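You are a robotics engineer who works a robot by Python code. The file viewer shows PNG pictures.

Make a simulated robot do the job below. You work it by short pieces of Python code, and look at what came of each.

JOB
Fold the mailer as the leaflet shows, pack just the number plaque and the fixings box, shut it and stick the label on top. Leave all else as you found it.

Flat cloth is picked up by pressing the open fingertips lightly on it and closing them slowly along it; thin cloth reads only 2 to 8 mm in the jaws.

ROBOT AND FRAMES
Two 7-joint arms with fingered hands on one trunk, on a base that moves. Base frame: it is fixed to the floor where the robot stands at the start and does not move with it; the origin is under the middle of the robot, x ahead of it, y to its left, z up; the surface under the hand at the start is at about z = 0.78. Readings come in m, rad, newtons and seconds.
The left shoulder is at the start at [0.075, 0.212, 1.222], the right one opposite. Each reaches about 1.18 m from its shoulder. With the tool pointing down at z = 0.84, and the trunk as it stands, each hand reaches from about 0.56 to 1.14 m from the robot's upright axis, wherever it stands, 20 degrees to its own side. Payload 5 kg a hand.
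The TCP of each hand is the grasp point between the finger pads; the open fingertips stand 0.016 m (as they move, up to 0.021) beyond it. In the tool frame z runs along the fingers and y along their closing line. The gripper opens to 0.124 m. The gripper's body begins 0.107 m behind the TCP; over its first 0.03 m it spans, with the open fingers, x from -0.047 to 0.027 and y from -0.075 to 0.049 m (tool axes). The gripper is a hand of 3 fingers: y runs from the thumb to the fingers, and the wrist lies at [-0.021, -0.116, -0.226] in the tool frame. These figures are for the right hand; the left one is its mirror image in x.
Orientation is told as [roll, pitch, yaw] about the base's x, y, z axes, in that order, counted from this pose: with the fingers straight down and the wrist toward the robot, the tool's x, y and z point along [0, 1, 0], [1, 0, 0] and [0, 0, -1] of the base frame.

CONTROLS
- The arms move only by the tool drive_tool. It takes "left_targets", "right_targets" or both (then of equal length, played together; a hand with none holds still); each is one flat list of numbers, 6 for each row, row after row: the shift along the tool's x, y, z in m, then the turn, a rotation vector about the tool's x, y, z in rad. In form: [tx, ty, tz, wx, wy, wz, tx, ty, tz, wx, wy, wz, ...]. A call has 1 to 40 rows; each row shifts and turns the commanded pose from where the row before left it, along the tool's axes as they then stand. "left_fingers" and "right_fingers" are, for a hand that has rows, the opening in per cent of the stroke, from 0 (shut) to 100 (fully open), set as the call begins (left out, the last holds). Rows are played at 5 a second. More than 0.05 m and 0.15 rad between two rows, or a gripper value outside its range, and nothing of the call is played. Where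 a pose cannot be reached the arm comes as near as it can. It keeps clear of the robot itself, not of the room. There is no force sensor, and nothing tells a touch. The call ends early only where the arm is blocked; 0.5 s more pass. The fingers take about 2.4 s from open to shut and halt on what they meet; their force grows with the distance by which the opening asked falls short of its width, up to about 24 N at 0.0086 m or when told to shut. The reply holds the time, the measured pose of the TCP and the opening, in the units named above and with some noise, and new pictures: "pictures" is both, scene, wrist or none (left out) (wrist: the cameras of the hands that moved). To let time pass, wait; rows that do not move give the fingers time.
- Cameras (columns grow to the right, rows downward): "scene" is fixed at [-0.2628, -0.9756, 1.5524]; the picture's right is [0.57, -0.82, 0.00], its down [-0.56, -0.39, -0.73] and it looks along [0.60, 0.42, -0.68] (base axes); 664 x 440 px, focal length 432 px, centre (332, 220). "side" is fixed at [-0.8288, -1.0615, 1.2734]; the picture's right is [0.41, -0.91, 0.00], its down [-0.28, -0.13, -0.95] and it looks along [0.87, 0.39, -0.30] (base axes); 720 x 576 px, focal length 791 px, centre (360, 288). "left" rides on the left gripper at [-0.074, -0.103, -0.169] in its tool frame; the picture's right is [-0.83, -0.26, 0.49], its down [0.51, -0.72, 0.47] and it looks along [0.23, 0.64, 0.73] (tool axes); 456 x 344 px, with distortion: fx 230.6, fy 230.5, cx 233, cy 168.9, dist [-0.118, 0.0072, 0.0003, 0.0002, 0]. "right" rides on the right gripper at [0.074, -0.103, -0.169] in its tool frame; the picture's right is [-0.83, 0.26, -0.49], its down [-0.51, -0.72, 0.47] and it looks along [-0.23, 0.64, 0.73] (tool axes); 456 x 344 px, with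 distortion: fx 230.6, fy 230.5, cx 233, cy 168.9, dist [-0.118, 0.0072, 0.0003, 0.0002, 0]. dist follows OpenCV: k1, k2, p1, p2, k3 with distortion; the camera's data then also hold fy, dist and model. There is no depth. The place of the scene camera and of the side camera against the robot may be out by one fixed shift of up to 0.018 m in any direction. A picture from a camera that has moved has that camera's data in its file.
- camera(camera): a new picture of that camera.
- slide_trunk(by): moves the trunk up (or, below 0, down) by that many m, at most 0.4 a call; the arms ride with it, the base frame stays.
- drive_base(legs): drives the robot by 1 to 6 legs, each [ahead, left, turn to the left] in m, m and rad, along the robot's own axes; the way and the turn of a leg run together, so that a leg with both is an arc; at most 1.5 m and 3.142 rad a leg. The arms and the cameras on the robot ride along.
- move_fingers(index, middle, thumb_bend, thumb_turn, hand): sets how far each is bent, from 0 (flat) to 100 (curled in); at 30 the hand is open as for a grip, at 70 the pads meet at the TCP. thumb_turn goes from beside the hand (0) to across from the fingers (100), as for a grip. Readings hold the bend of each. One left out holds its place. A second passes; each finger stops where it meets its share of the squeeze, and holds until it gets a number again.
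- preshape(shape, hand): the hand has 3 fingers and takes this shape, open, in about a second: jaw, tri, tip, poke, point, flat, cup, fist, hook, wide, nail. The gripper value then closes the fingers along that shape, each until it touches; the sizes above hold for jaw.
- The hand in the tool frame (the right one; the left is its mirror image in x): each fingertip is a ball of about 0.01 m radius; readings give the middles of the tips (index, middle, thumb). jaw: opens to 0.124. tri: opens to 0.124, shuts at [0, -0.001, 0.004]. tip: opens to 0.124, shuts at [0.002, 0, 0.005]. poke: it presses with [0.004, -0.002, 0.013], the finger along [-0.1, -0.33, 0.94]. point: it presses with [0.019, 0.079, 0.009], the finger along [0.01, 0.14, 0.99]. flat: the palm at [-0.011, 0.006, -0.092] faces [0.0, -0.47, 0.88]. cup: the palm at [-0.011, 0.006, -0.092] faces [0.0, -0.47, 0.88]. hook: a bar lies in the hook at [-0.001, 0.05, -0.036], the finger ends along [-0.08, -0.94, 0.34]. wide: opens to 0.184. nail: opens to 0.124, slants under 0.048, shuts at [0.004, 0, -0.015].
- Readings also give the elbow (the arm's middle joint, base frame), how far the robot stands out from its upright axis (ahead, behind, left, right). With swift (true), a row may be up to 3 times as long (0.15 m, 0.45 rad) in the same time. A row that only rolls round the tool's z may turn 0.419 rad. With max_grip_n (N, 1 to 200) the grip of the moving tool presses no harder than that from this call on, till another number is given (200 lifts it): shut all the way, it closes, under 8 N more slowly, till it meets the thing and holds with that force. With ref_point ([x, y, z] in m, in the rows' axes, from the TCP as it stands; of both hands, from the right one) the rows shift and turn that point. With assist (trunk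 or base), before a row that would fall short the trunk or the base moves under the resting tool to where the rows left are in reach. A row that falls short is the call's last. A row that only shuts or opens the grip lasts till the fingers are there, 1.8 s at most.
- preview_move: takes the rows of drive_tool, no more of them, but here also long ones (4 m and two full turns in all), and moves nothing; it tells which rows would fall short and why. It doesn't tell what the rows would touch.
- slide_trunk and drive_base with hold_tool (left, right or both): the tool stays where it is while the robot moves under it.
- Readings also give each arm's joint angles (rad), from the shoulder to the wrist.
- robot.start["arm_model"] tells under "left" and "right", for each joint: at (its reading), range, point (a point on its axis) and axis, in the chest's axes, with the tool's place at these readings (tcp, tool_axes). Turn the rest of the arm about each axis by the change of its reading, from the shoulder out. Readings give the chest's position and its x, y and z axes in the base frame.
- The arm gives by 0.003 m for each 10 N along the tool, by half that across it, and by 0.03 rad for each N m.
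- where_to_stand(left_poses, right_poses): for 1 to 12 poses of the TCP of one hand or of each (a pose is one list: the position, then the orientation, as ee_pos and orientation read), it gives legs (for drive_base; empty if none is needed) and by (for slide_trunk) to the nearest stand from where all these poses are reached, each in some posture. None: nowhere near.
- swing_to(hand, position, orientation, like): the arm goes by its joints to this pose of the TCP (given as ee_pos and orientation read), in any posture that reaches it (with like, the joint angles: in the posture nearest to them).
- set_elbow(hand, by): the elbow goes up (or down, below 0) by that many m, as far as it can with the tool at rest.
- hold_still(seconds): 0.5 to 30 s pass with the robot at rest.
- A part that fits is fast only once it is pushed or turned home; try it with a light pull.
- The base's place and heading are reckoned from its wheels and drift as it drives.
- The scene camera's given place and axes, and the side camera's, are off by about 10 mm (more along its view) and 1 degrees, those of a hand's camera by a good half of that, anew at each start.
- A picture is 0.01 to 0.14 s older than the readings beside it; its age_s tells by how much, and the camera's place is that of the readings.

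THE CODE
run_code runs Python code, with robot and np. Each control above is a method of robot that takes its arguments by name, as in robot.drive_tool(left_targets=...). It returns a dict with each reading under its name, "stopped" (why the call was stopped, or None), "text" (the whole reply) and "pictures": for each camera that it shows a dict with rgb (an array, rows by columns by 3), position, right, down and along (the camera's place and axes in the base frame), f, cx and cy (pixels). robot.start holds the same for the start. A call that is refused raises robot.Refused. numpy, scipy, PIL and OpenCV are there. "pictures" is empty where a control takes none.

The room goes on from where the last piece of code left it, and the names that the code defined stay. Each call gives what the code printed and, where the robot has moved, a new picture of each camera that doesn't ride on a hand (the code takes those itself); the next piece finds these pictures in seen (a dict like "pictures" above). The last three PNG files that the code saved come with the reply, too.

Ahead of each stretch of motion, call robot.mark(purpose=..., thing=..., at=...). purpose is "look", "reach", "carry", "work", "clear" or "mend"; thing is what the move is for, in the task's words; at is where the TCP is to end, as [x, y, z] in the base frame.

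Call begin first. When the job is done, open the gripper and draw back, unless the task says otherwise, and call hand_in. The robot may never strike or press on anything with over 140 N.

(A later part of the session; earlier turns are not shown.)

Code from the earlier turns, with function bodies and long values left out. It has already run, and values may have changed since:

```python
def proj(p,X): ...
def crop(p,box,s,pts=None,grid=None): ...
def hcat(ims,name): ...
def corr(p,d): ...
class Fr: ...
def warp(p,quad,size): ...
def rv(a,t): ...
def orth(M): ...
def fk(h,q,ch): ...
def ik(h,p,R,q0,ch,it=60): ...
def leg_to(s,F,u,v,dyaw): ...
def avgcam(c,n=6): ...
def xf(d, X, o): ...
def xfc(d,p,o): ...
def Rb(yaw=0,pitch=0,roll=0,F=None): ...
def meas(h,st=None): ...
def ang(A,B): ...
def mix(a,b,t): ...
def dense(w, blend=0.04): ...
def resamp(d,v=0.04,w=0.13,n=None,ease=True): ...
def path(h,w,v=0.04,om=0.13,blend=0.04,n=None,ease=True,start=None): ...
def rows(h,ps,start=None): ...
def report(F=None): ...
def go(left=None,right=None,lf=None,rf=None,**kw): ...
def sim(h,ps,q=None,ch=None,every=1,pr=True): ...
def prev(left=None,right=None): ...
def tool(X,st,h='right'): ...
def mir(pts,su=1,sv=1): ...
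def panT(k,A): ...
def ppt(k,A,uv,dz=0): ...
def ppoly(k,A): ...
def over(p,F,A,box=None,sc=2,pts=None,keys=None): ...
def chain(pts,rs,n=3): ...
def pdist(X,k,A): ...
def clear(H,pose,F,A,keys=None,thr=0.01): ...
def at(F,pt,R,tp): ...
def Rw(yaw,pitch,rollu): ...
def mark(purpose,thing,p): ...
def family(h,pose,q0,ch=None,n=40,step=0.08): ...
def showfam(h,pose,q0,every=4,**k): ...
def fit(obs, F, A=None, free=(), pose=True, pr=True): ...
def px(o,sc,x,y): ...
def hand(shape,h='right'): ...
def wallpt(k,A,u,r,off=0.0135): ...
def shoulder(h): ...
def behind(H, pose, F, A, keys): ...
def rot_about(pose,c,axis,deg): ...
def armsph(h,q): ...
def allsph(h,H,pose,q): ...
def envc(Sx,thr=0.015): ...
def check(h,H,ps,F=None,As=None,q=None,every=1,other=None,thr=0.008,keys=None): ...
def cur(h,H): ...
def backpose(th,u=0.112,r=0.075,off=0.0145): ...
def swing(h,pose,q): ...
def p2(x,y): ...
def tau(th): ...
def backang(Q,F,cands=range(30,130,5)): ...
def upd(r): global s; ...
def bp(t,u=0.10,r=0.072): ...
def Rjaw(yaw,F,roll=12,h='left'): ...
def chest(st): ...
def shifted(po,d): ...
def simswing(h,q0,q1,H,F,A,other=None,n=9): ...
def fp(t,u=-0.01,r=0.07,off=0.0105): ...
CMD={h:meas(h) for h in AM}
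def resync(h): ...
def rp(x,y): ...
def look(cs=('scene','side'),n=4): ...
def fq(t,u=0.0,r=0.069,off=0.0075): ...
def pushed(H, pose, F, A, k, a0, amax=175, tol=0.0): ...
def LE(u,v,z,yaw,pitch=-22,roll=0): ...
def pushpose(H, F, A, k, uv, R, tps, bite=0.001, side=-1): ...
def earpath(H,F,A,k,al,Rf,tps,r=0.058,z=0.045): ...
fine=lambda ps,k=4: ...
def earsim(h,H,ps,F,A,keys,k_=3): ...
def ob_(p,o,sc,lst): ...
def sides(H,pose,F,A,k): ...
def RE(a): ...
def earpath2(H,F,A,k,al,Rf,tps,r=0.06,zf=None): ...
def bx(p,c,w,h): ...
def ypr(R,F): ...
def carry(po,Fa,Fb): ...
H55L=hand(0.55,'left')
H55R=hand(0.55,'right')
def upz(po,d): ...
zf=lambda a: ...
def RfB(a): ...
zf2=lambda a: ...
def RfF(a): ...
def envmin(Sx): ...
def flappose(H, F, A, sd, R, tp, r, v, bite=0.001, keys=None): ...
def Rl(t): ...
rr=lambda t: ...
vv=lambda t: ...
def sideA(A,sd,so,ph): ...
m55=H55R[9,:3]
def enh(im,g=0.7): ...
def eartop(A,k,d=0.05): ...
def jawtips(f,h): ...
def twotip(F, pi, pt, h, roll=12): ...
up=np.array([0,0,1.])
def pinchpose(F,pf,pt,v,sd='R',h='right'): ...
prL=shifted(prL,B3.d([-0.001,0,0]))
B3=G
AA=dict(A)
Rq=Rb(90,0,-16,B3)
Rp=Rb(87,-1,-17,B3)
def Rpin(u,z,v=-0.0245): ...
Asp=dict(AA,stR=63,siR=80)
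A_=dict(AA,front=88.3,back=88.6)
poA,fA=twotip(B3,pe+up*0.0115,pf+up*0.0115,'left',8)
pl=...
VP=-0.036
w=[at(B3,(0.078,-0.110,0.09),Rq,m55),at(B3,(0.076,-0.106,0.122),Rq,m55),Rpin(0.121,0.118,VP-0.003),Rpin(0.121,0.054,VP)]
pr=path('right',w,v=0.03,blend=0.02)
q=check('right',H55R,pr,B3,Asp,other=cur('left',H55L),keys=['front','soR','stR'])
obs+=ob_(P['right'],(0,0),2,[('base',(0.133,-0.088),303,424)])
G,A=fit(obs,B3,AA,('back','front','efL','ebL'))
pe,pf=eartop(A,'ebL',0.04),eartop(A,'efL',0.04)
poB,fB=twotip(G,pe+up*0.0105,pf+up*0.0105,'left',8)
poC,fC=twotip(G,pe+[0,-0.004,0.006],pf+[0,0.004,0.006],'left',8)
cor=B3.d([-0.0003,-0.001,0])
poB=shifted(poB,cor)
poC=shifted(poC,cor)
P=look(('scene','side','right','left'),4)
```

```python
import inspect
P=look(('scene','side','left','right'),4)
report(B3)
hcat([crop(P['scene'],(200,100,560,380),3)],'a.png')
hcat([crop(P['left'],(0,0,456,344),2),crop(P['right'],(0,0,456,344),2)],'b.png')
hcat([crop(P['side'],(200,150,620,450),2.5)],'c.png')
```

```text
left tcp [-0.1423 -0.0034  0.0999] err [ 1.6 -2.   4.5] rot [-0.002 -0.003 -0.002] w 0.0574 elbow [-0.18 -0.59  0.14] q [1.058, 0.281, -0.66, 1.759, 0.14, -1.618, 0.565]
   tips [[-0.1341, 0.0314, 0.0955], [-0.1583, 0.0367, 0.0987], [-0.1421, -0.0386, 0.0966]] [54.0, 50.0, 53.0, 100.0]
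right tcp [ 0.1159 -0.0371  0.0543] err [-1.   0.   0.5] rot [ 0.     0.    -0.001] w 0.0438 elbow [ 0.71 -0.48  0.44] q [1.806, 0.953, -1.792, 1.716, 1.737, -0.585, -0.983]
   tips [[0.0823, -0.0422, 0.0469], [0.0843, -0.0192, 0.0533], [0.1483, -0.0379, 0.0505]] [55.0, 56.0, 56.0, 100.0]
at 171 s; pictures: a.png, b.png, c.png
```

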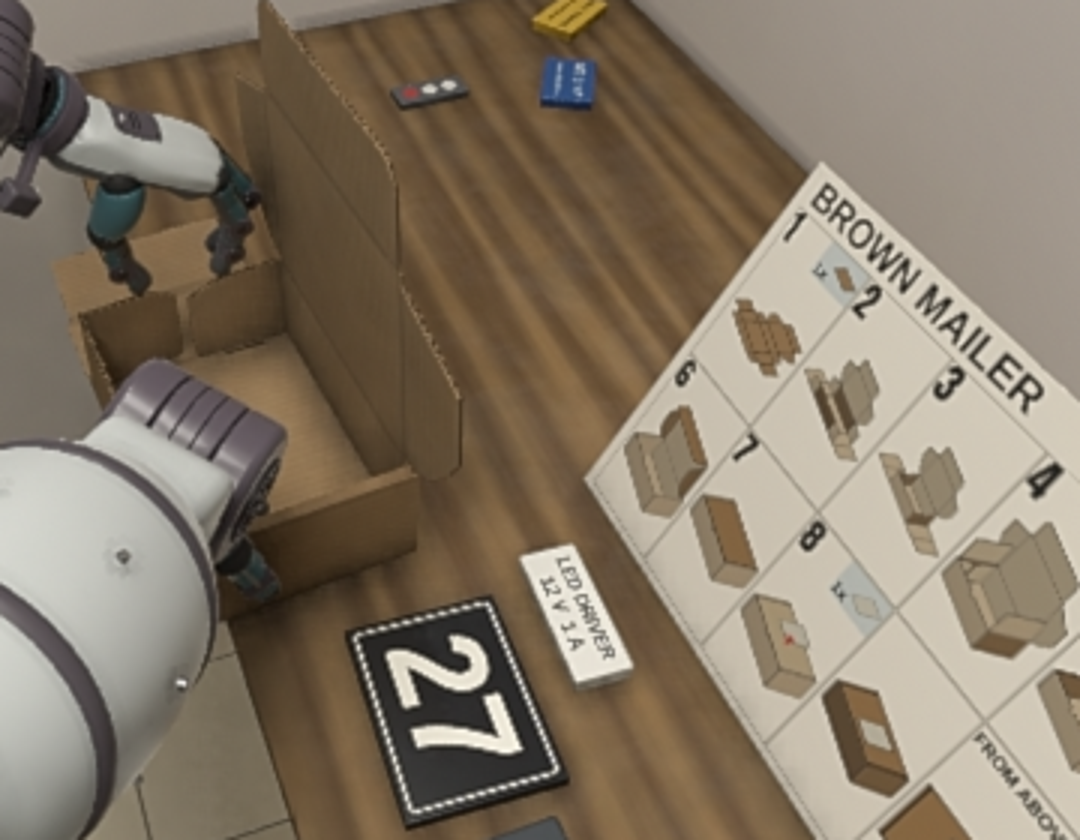

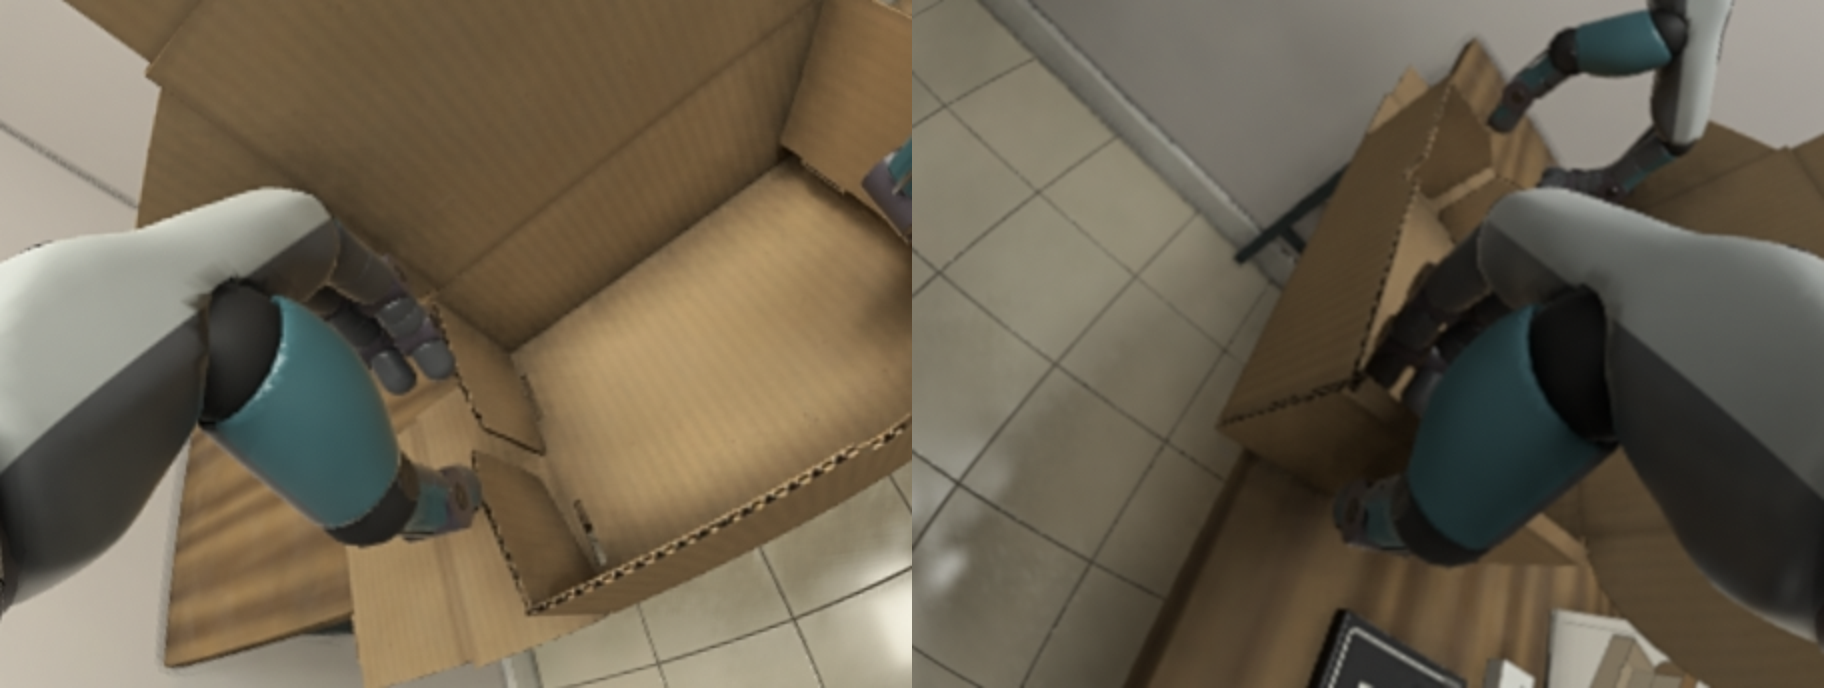

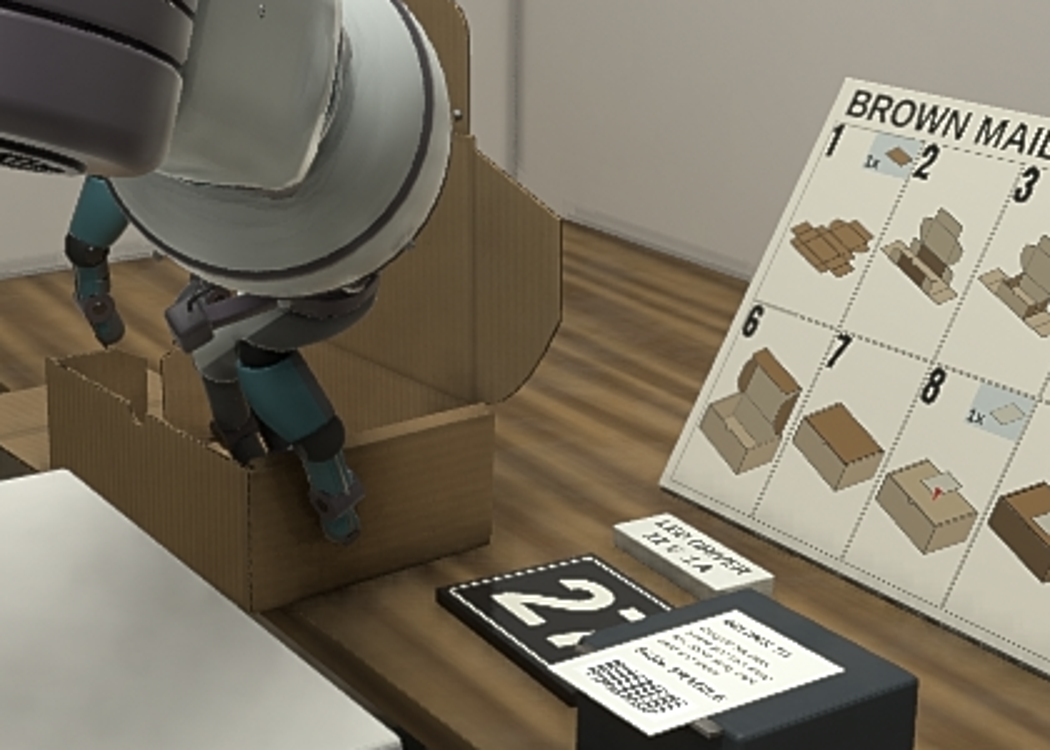

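```python
mark('work','right inner wall of the mailer',Rpin(0.1225,0.038,VP)[0])
pp=path('right',[Rpin(0.1225,0.038,VP)],n=4)
go(right=pp,rf=17)
report(B3)
P1=look(('left','side'),6)
hcat([enh(crop(P['left'],(366,0,456,130),7),1.3),enh(crop(P1['left'],(366,0,456,130),7),1.3)],'a.png')
hcat([crop(P1['side'],(270,290,410,410),7)],'c.png')
```

```text
left tcp [-0.1435 -0.0023  0.1008] err [ 0.4 -0.9  5.4] rot [ 0.004 -0.004 -0.003] w 0.0656 elbow [-0.18 -0.59  0.14] q [1.052, 0.283, -0.661, 1.759, 0.134, -1.609, 0.567]
   tips [[-0.1367, 0.0399, 0.0952], [-0.1607, 0.0424, 0.0988], [-0.1451, -0.0446, 0.0972]] [49.0, 47.0, 50.0, 100.0]
right tcp [ 0.1243 -0.0375  0.0416] err [ 1.9 -0.3 -0.2] rot [ 0.    -0.002  0.002] w 0.0215 elbow [ 0.72 -0.48  0.43] q [1.789, 0.955, -1.801, 1.696, 1.756, -0.569, -1.019]
   tips [[0.1092, -0.0432, 0.0365], [0.11, -0.0208, 0.0433], [0.134, -0.0388, 0.0414]] [70.0, 67.0, 65.0, 100.0]
at 172 s; pictures: scene, side, a.png, c.png
```

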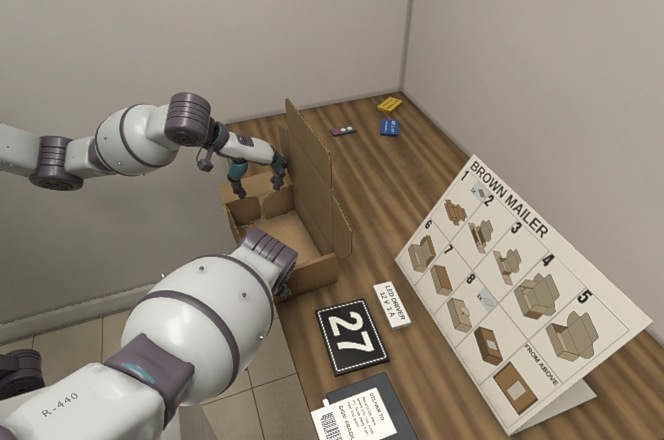

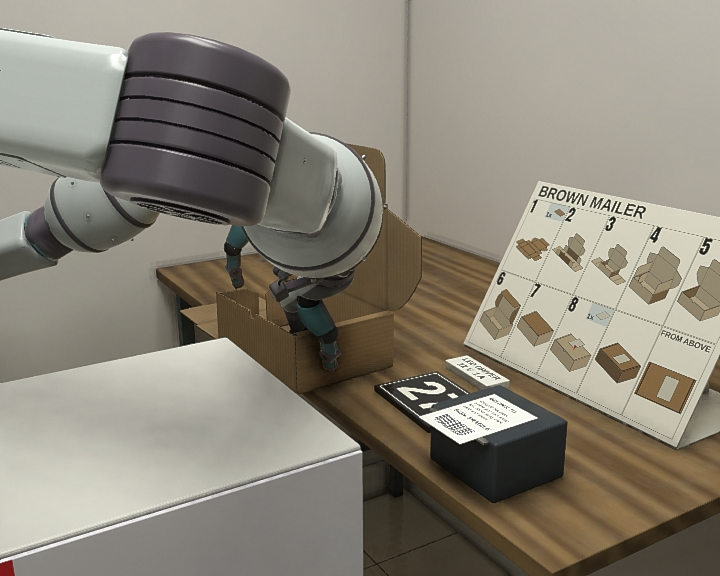

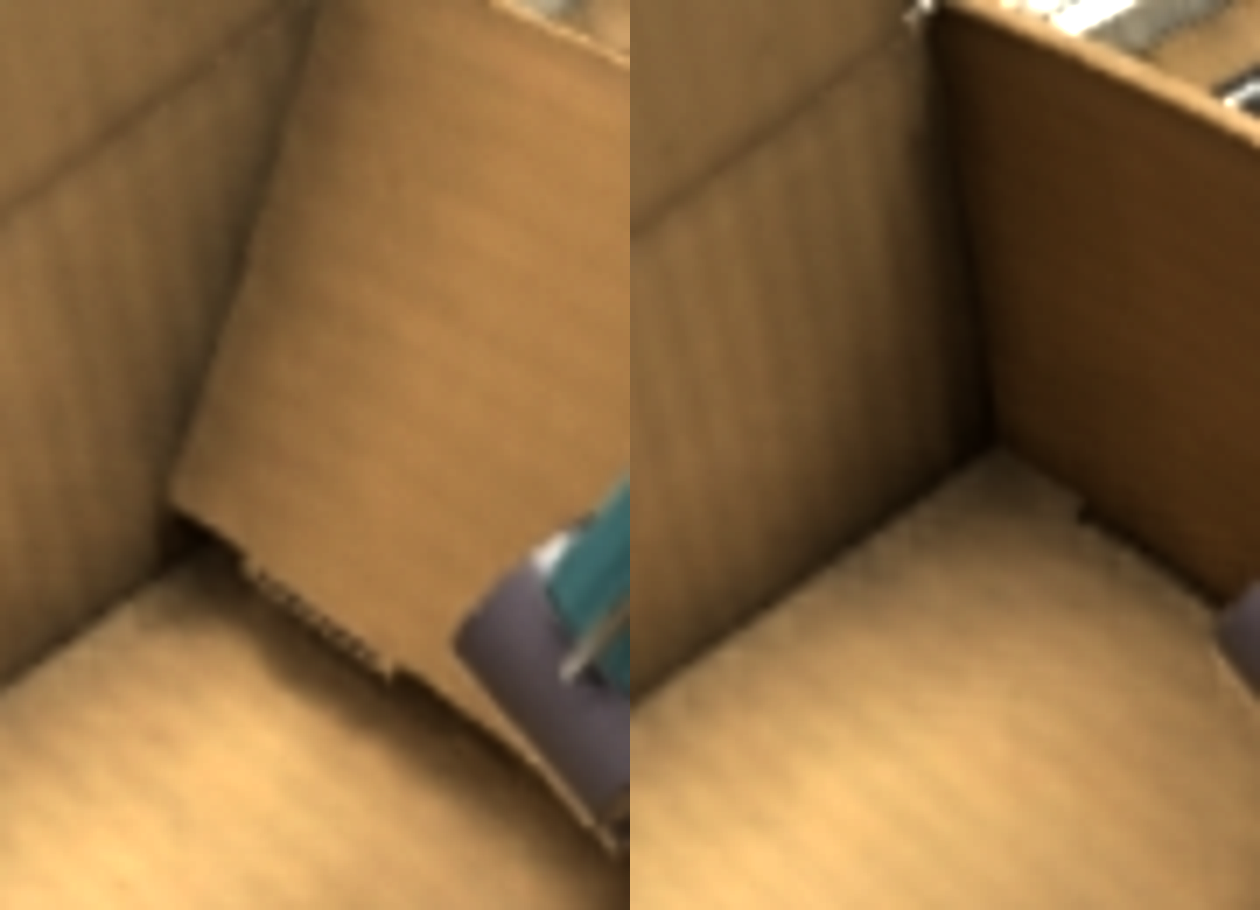

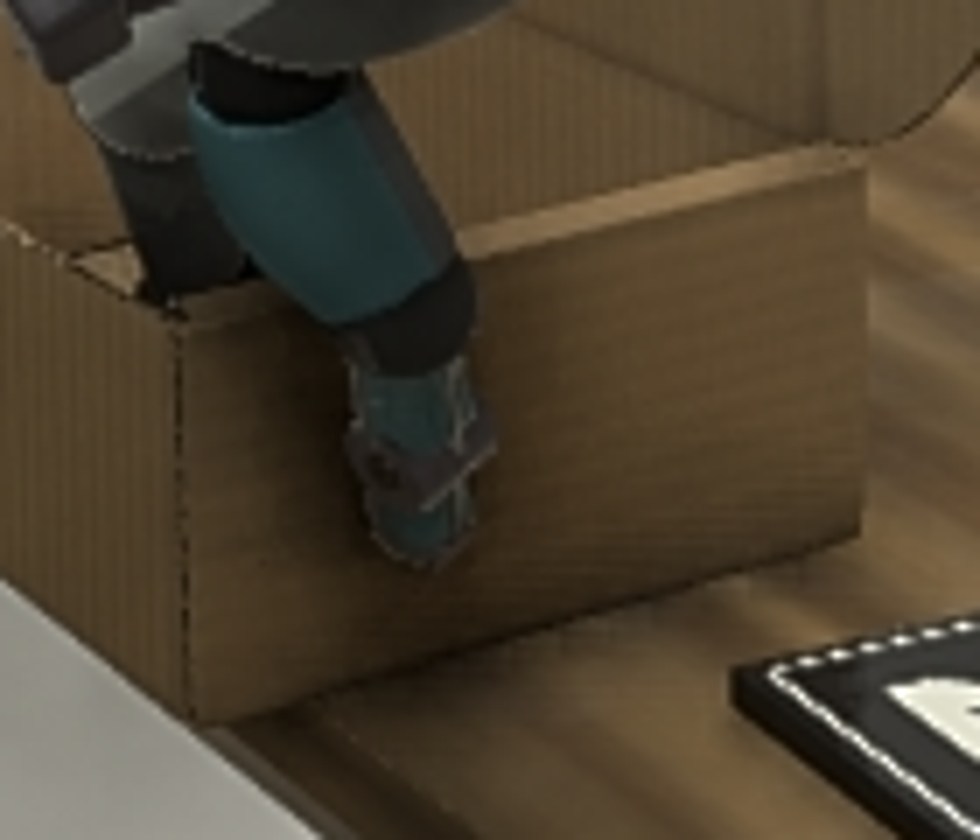

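```python
report(B3)
P1=look(('left','side','scene','right'),8)
A1=dict(AA,soR=90,stR=90,siR=90,front=90,back=90)
bxs=(366,0,456,130)
hcat([enh(crop(P1['left'],bxs,7),1.3),over(P1['left'],G,A1,bxs,7,keys=['base','back','soR','stR','siR'])],'a.png')
hcat([enh(crop(P1['scene'],(265,245,355,315),9),1.3),over(P1['scene'],G,A1,(265,245,355,315),9,keys=['base','back','soR','stR','siR'])],'b.png')
hcat([enh(crop(P1['right'],(120,120,330,300),5),1.6)],'c.png')
```

```text
left tcp [-0.1435 -0.0023  0.1008] err [ 0.4 -0.9  5.4] rot [ 0.004 -0.004 -0.003] w 0.0656 elbow [-0.18 -0.59  0.14] q [1.052, 0.283, -0.661, 1.759, 0.134, -1.609, 0.567]
   tips [[-0.1367, 0.0399, 0.0952], [-0.1607, 0.0424, 0.0988], [-0.1451, -0.0446, 0.0972]] [49.0, 47.0, 50.0, 100.0]
right tcp [ 0.1243 -0.0375  0.0416] err [ 1.9 -0.3 -0.2] rot [ 0.    -0.002  0.002] w 0.0215 elbow [ 0.72 -0.48  0.43] q [1.789, 0.955, -1.801, 1.696, 1.756, -0.569, -1.019]
   tips [[0.1092, -0.0432, 0.0365], [0.11, -0.0208, 0.0433], [0.134, -0.0388, 0.0414]] [70.0, 67.0, 65.0, 100.0]
at 172 s; pictures: a.png, b.png, c.png
```

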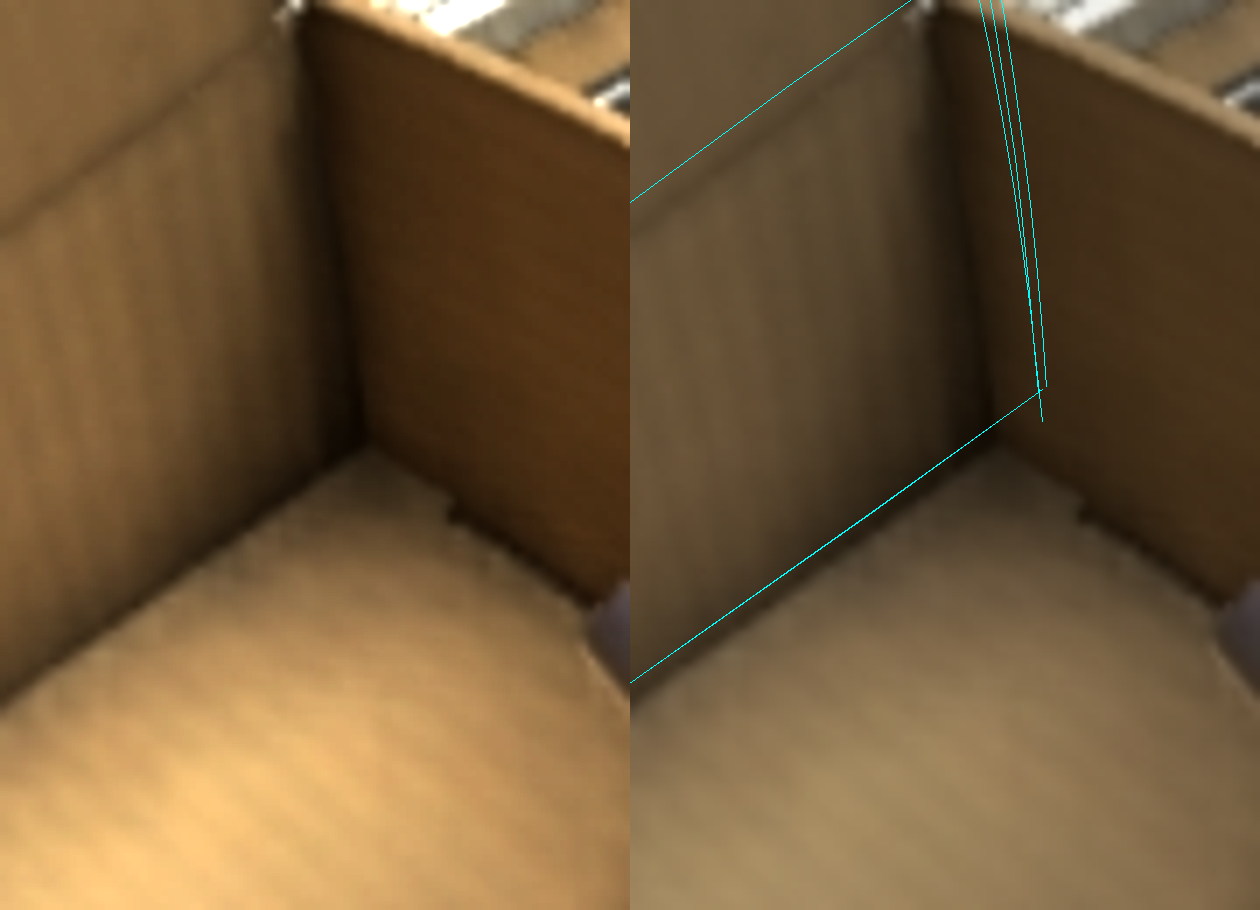

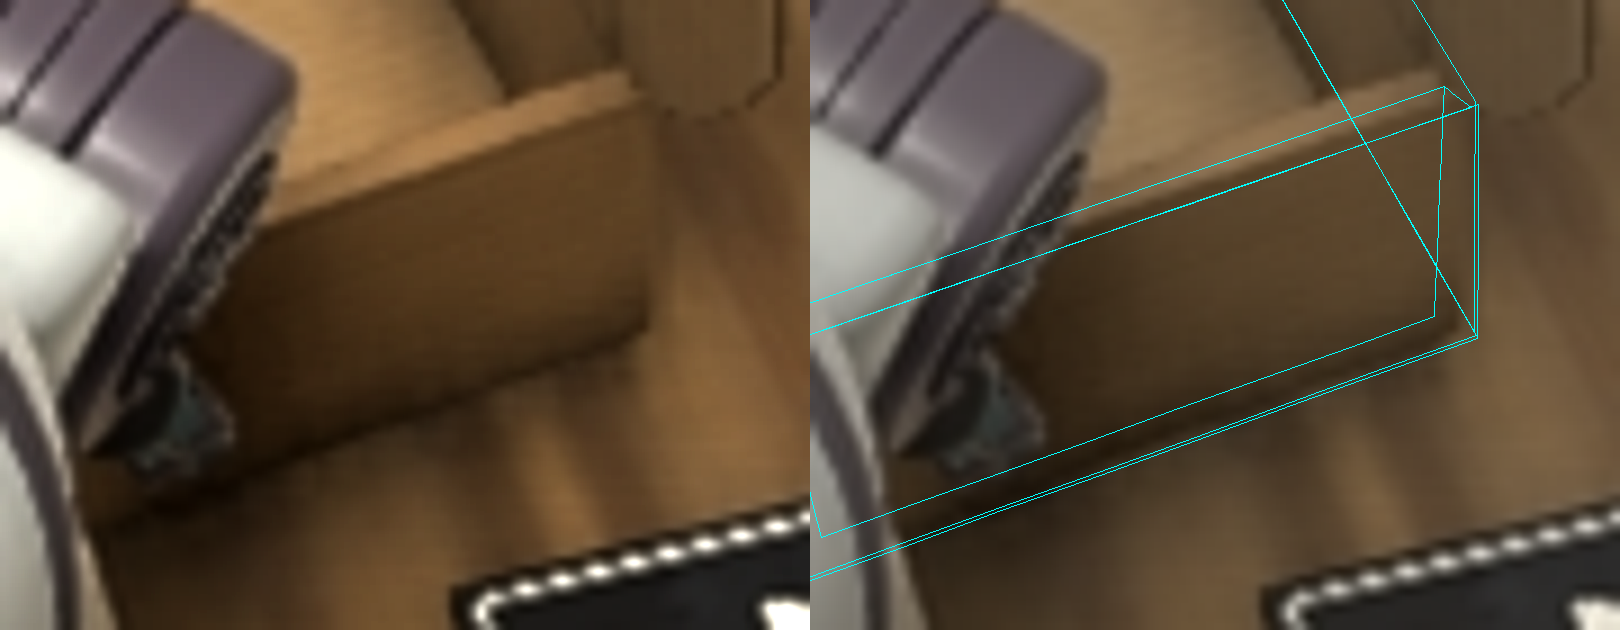

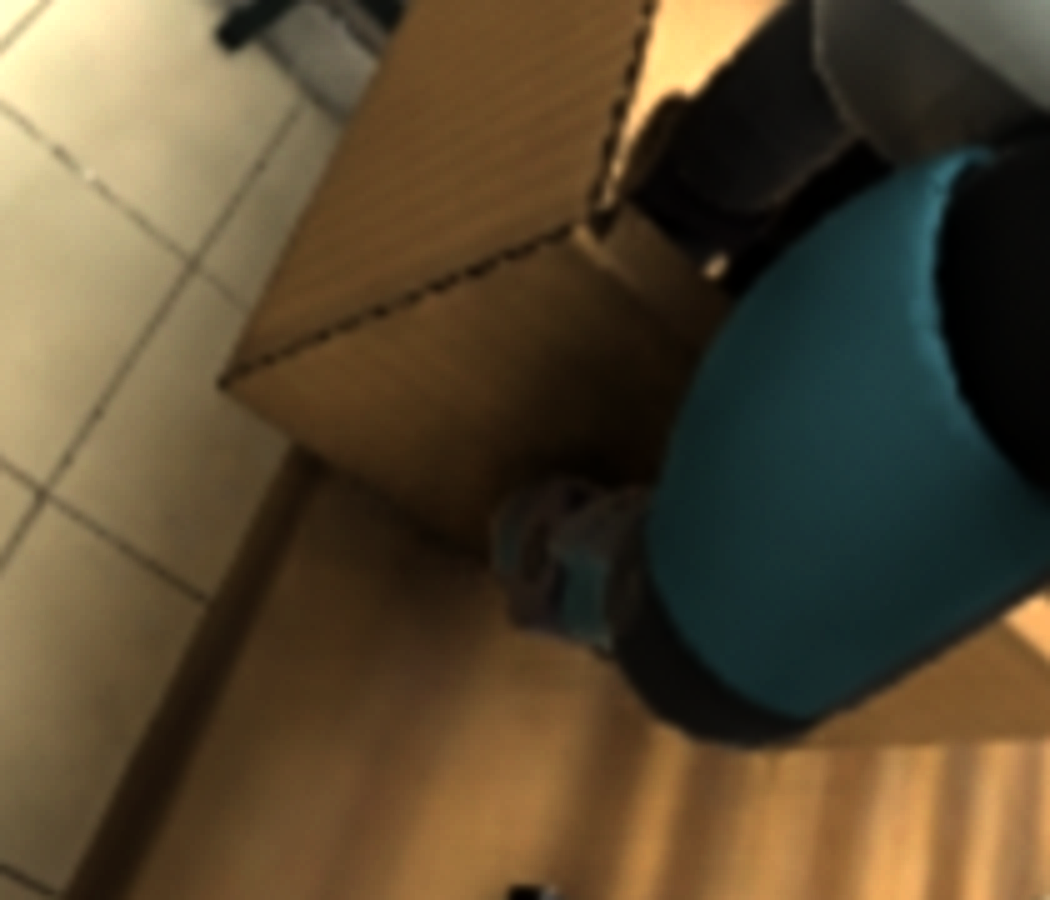

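```python
mark('work','right inner wall of the mailer',Rpin(0.1235,0.034,VP)[0])
pp=path('right',[Rpin(0.1235,0.034,VP)],n=3)
go(right=pp+[pp[-1]]*2)
report(B3)
P2=look(('left',),6)
hcat([enh(crop(P1['left'],bxs,7),1.3),enh(crop(P2['left'],bxs,7),1.3)],'a.png')
```

```text
left tcp [-0.1437 -0.0027  0.1004] err [ 0.2 -1.4  5. ] rot [ 0.004 -0.004 -0.003] w 0.0657 elbow [-0.18 -0.59  0.14] q [1.052, 0.283, -0.661, 1.759, 0.134, -1.609, 0.567]
   tips [[-0.1378, 0.0406, 0.0953], [-0.1609, 0.0419, 0.0984], [-0.1453, -0.0451, 0.0968]] [49.0, 47.0, 50.0, 100.0]
right tcp [ 0.1234 -0.0367  0.0393] err [-0.   0.5  1.5] rot [-0.001  0.    -0.001] w 0.0222 elbow [ 0.71 -0.48  0.43] q [1.782, 0.951, -1.801, 1.693, 1.754, -0.564, -1.019]
   tips [[0.1024, -0.0413, 0.0317], [0.102, -0.0192, 0.0382], [0.1444, -0.0367, 0.0361]] [63.0, 62.0, 63.0, 100.0]
at 174 s; pictures: scene, side, a.png
```

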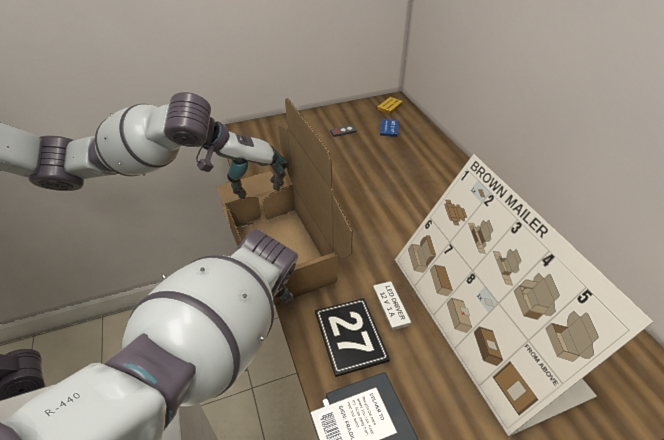

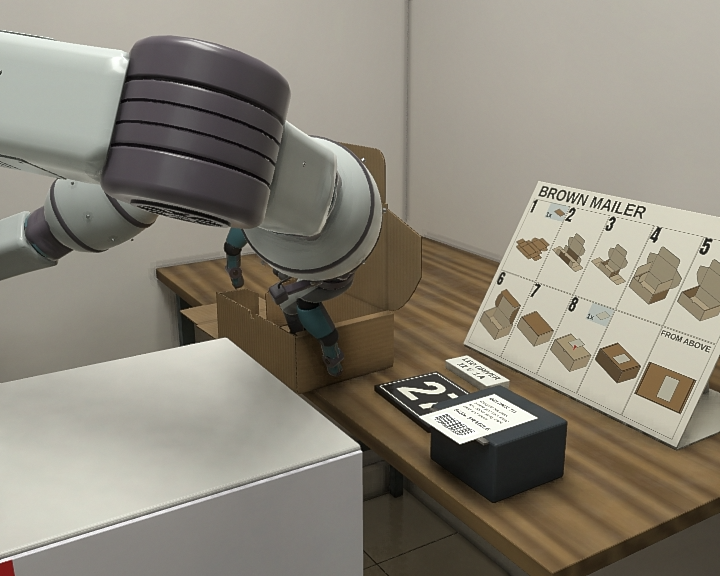

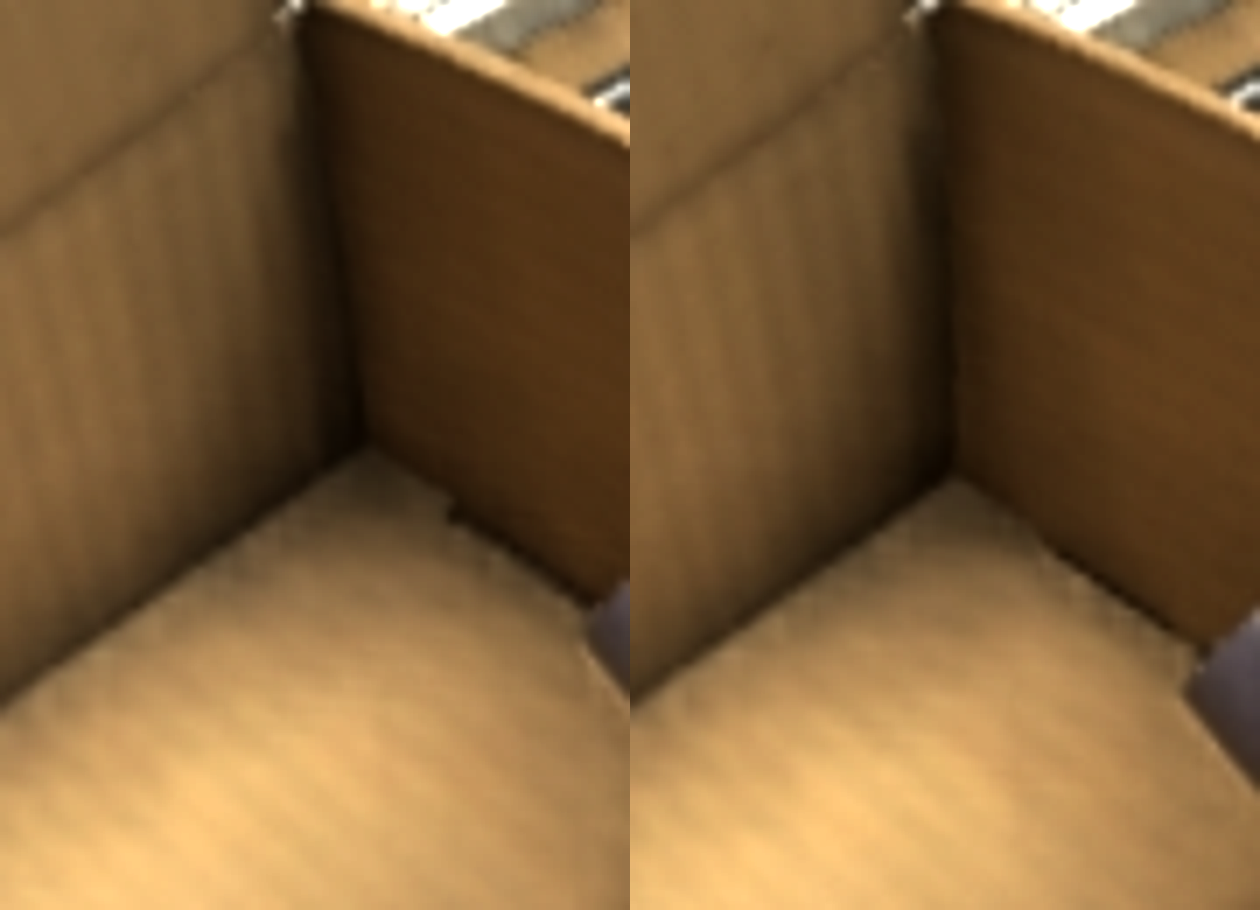

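```python
P2=look(('left','side','scene'),12)
from scipy.ndimage import map_coordinates
def prof(p,F,u0,z0,vs,L=8):
    a=proj(p,F.w([[u0,v,z0] for v in vs]));t=a[-1]-a[0];t/=np.linalg.norm(t);n=np.array([-t[1],t[0]])
    if n[1]<0:n=-n
    ss=np.arange(-L,L+.01,0.5);g=np.asarray(p['rgb']).astype(float)[...,0]
    return ss,np.array([map_coordinates(g,[(a+n*x)[:,1]-0.5,(a+n*x)[:,0]-0.5],order=1).mean() for x in ss]),n,a
for c in ('left','side','scene'):
    p=P2[c];ss,g,n,a=prof(p,G,0.122,0.09,np.linspace(0.045,0.07,12))
    du=(proj(p,G.w([[0.123,0.06,0.09]]))-proj(p,G.w([[0.122,0.06,0.09]])))[0]@n
    dz=(proj(p,G.w([[0.122,0.06,0.091]]))-proj(p,G.w([[0.122,0.06,0.09]])))[0]@n
    print(c,'px/mm u %.3f z %.3f'%(du,dz));print(g.round(0).astype(int).tolist())
hcat([enh(crop(P2['left'],(60,200,330,344),5),1.2)],'a.png')
hcat([enh(crop(P['left'],(386,65,446,110),20),1.3)],'b.png')
```

```text
left px/mm u -0.742 z -0.762
[35, 45, 59, 58, 77, 75, 94, 93, 111, 109, 124, 139, 138, 153, 154, 156, 160, 160, 156, 144, 128, 109, 93, 82, 77, 76, 76, 77, 78, 79, 79, 79, 79]
side px/mm u 0.264 z -0.596
[82, 82, 81, 82, 83, 83, 82, 82, 90, 108, 128, 138, 139, 139, 138, 137, 135, 127, 112, 97, 90, 89, 90, 92, 93, 95, 97, 98, 98, 97, 96, 95, 94]
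scene px/mm u 0.371 z -0.301
[87, 87, 88, 88, 89, 89, 89, 89, 89, 90, 96, 107, 121, 131, 135, 136, 135, 133, 127, 117, 103, 93, 91, 92, 93, 94, 93, 93, 93, 93, 93, 92, 92]
at 174 s; pictures: a.png, b.png
```

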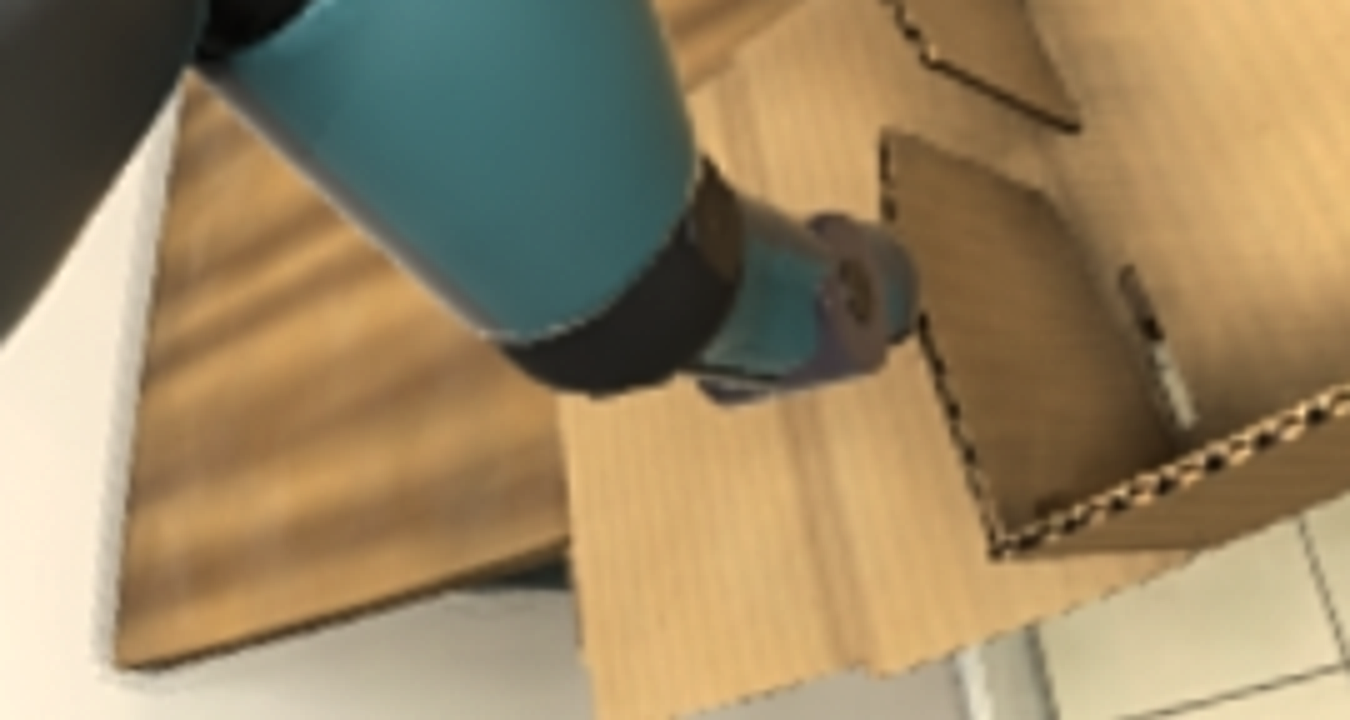

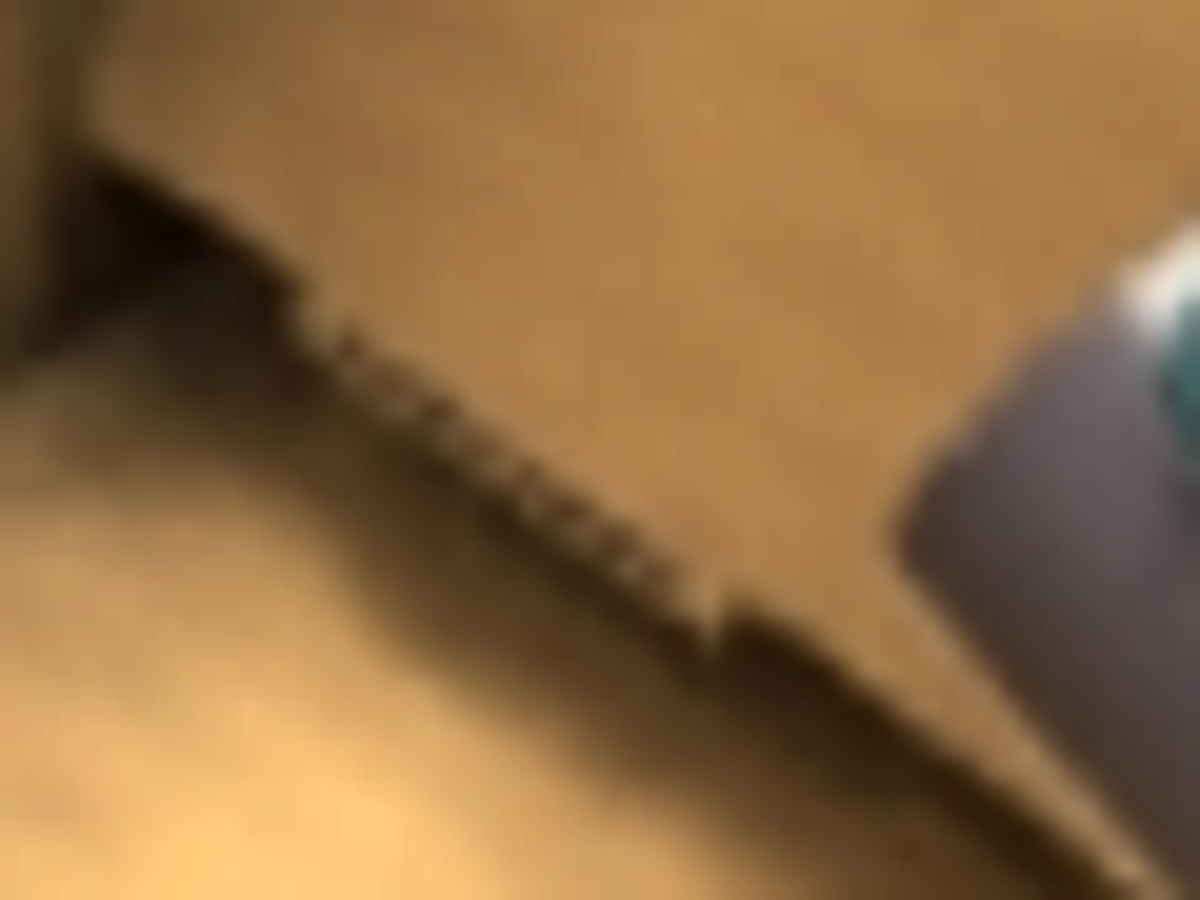

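```python
mark('work','right inner wall of the mailer',Rpin(0.1235,0.028,VP)[0])
p0=CMD['right']
pp=[p0]*4+path('right',[Rpin(0.1235,0.028,VP)],n=4)
go(right=pp+[pp[-1]]*2,rf=7)
report(B3)
P3=look(('left','side','scene'),10)
def bands(PP,F=G):
    for c in PP:
        p=PP[c];ss,g,n,a=prof(p,F,0.122,0.09,np.linspace(0.045,0.07,12));print(c,g.round(0).astype(int).tolist())
bands(P3)
hcat([enh(crop(P1['left'],bxs,7),1.3),enh(crop(P3['left'],bxs,7),1.3)],'a.png')
```

```text
left tcp [-0.1437 -0.0032  0.1004] err [ 0.2 -1.8  5. ] rot [ 0.006 -0.004 -0.003] w 0.0661 elbow [-0.18 -0.59  0.14] q [1.052, 0.283, -0.661, 1.759, 0.134, -1.609, 0.567]
   tips [[-0.1378, 0.0401, 0.0954], [-0.1609, 0.0415, 0.0985], [-0.1441, -0.0471, 0.0959]] [49.0, 47.0, 50.0, 100.0]
right tcp [ 0.123  -0.0367  0.0364] err [-0.4  0.5  4.6] rot [ 0.001  0.002 -0.   ] w 0.0139 elbow [ 0.71 -0.49  0.43] q [1.775, 0.951, -1.796, 1.689, 1.754, -0.56, -1.026]
   tips [[0.1105, -0.0422, 0.03], [0.1084, -0.021, 0.0374], [0.134, -0.0361, 0.0345]] [69.0, 67.0, 67.0, 100.0]
left [45, 58, 58, 75, 74, 93, 91, 108, 122, 122, 137, 135, 152, 152, 154, 157, 161, 163, 161, 154, 141, 121, 99, 81, 71, 67, 67, 68, 68, 69, 69, 70, 69]
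side [83, 83, 82, 82, 82, 82, 82, 84, 92, 111, 131, 140, 141, 141, 140, 139, 135, 125, 110, 95, 89, 90, 91, 93, 94, 96, 97, 98, 98, 97, 96, 95, 94]
scene [87, 88, 89, 90, 90, 90, 90, 90, 91, 93, 100, 114, 127, 134, 136, 137, 135, 133, 126, 113, 100, 93, 91, 93, 94, 94, 93, 93, 93, 93, 92, 92, 92]
at 177 s; pictures: scene, side, a.png
```

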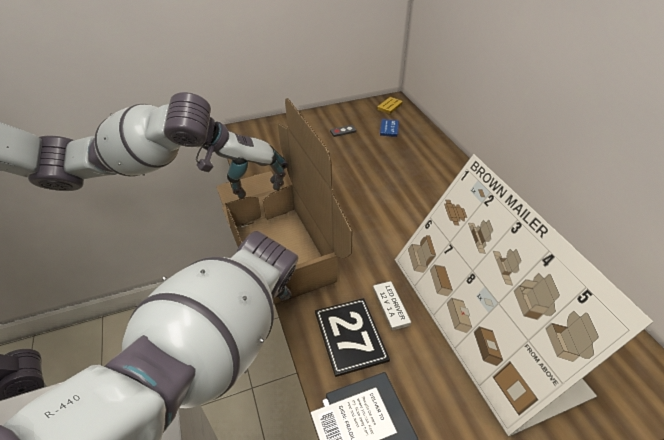

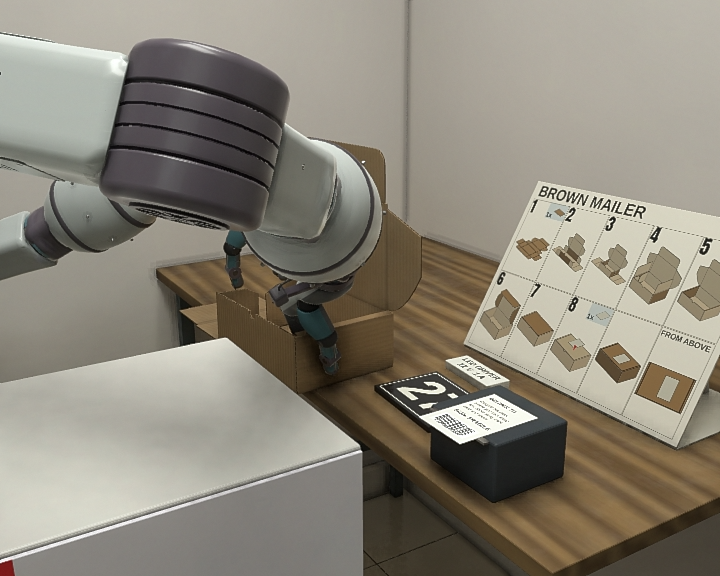

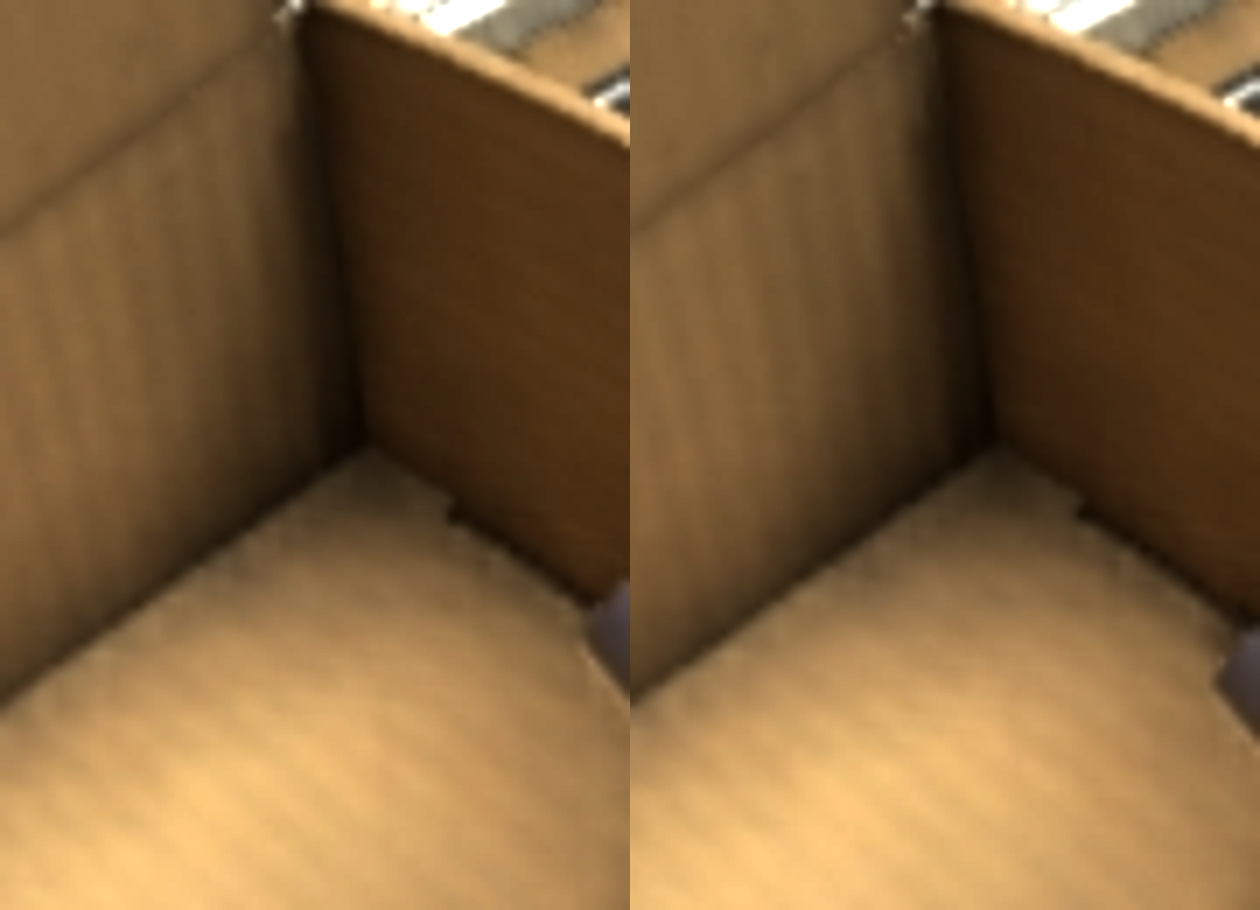

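```python
print(B3.l(prL[0]),ypr(prL[1],B3))
hcat([enh(crop(P3['left'],(0,0,456,344),3),1.1)],'a.png')
hcat([enh(crop(P3['scene'],(210,170,360,320),7),1.2)],'b.png')
```

```text
[0.0840917  0.03085004 0.09876582] [-75.6  15.    9. ]
at 177 s; pictures: a.png, b.png
```

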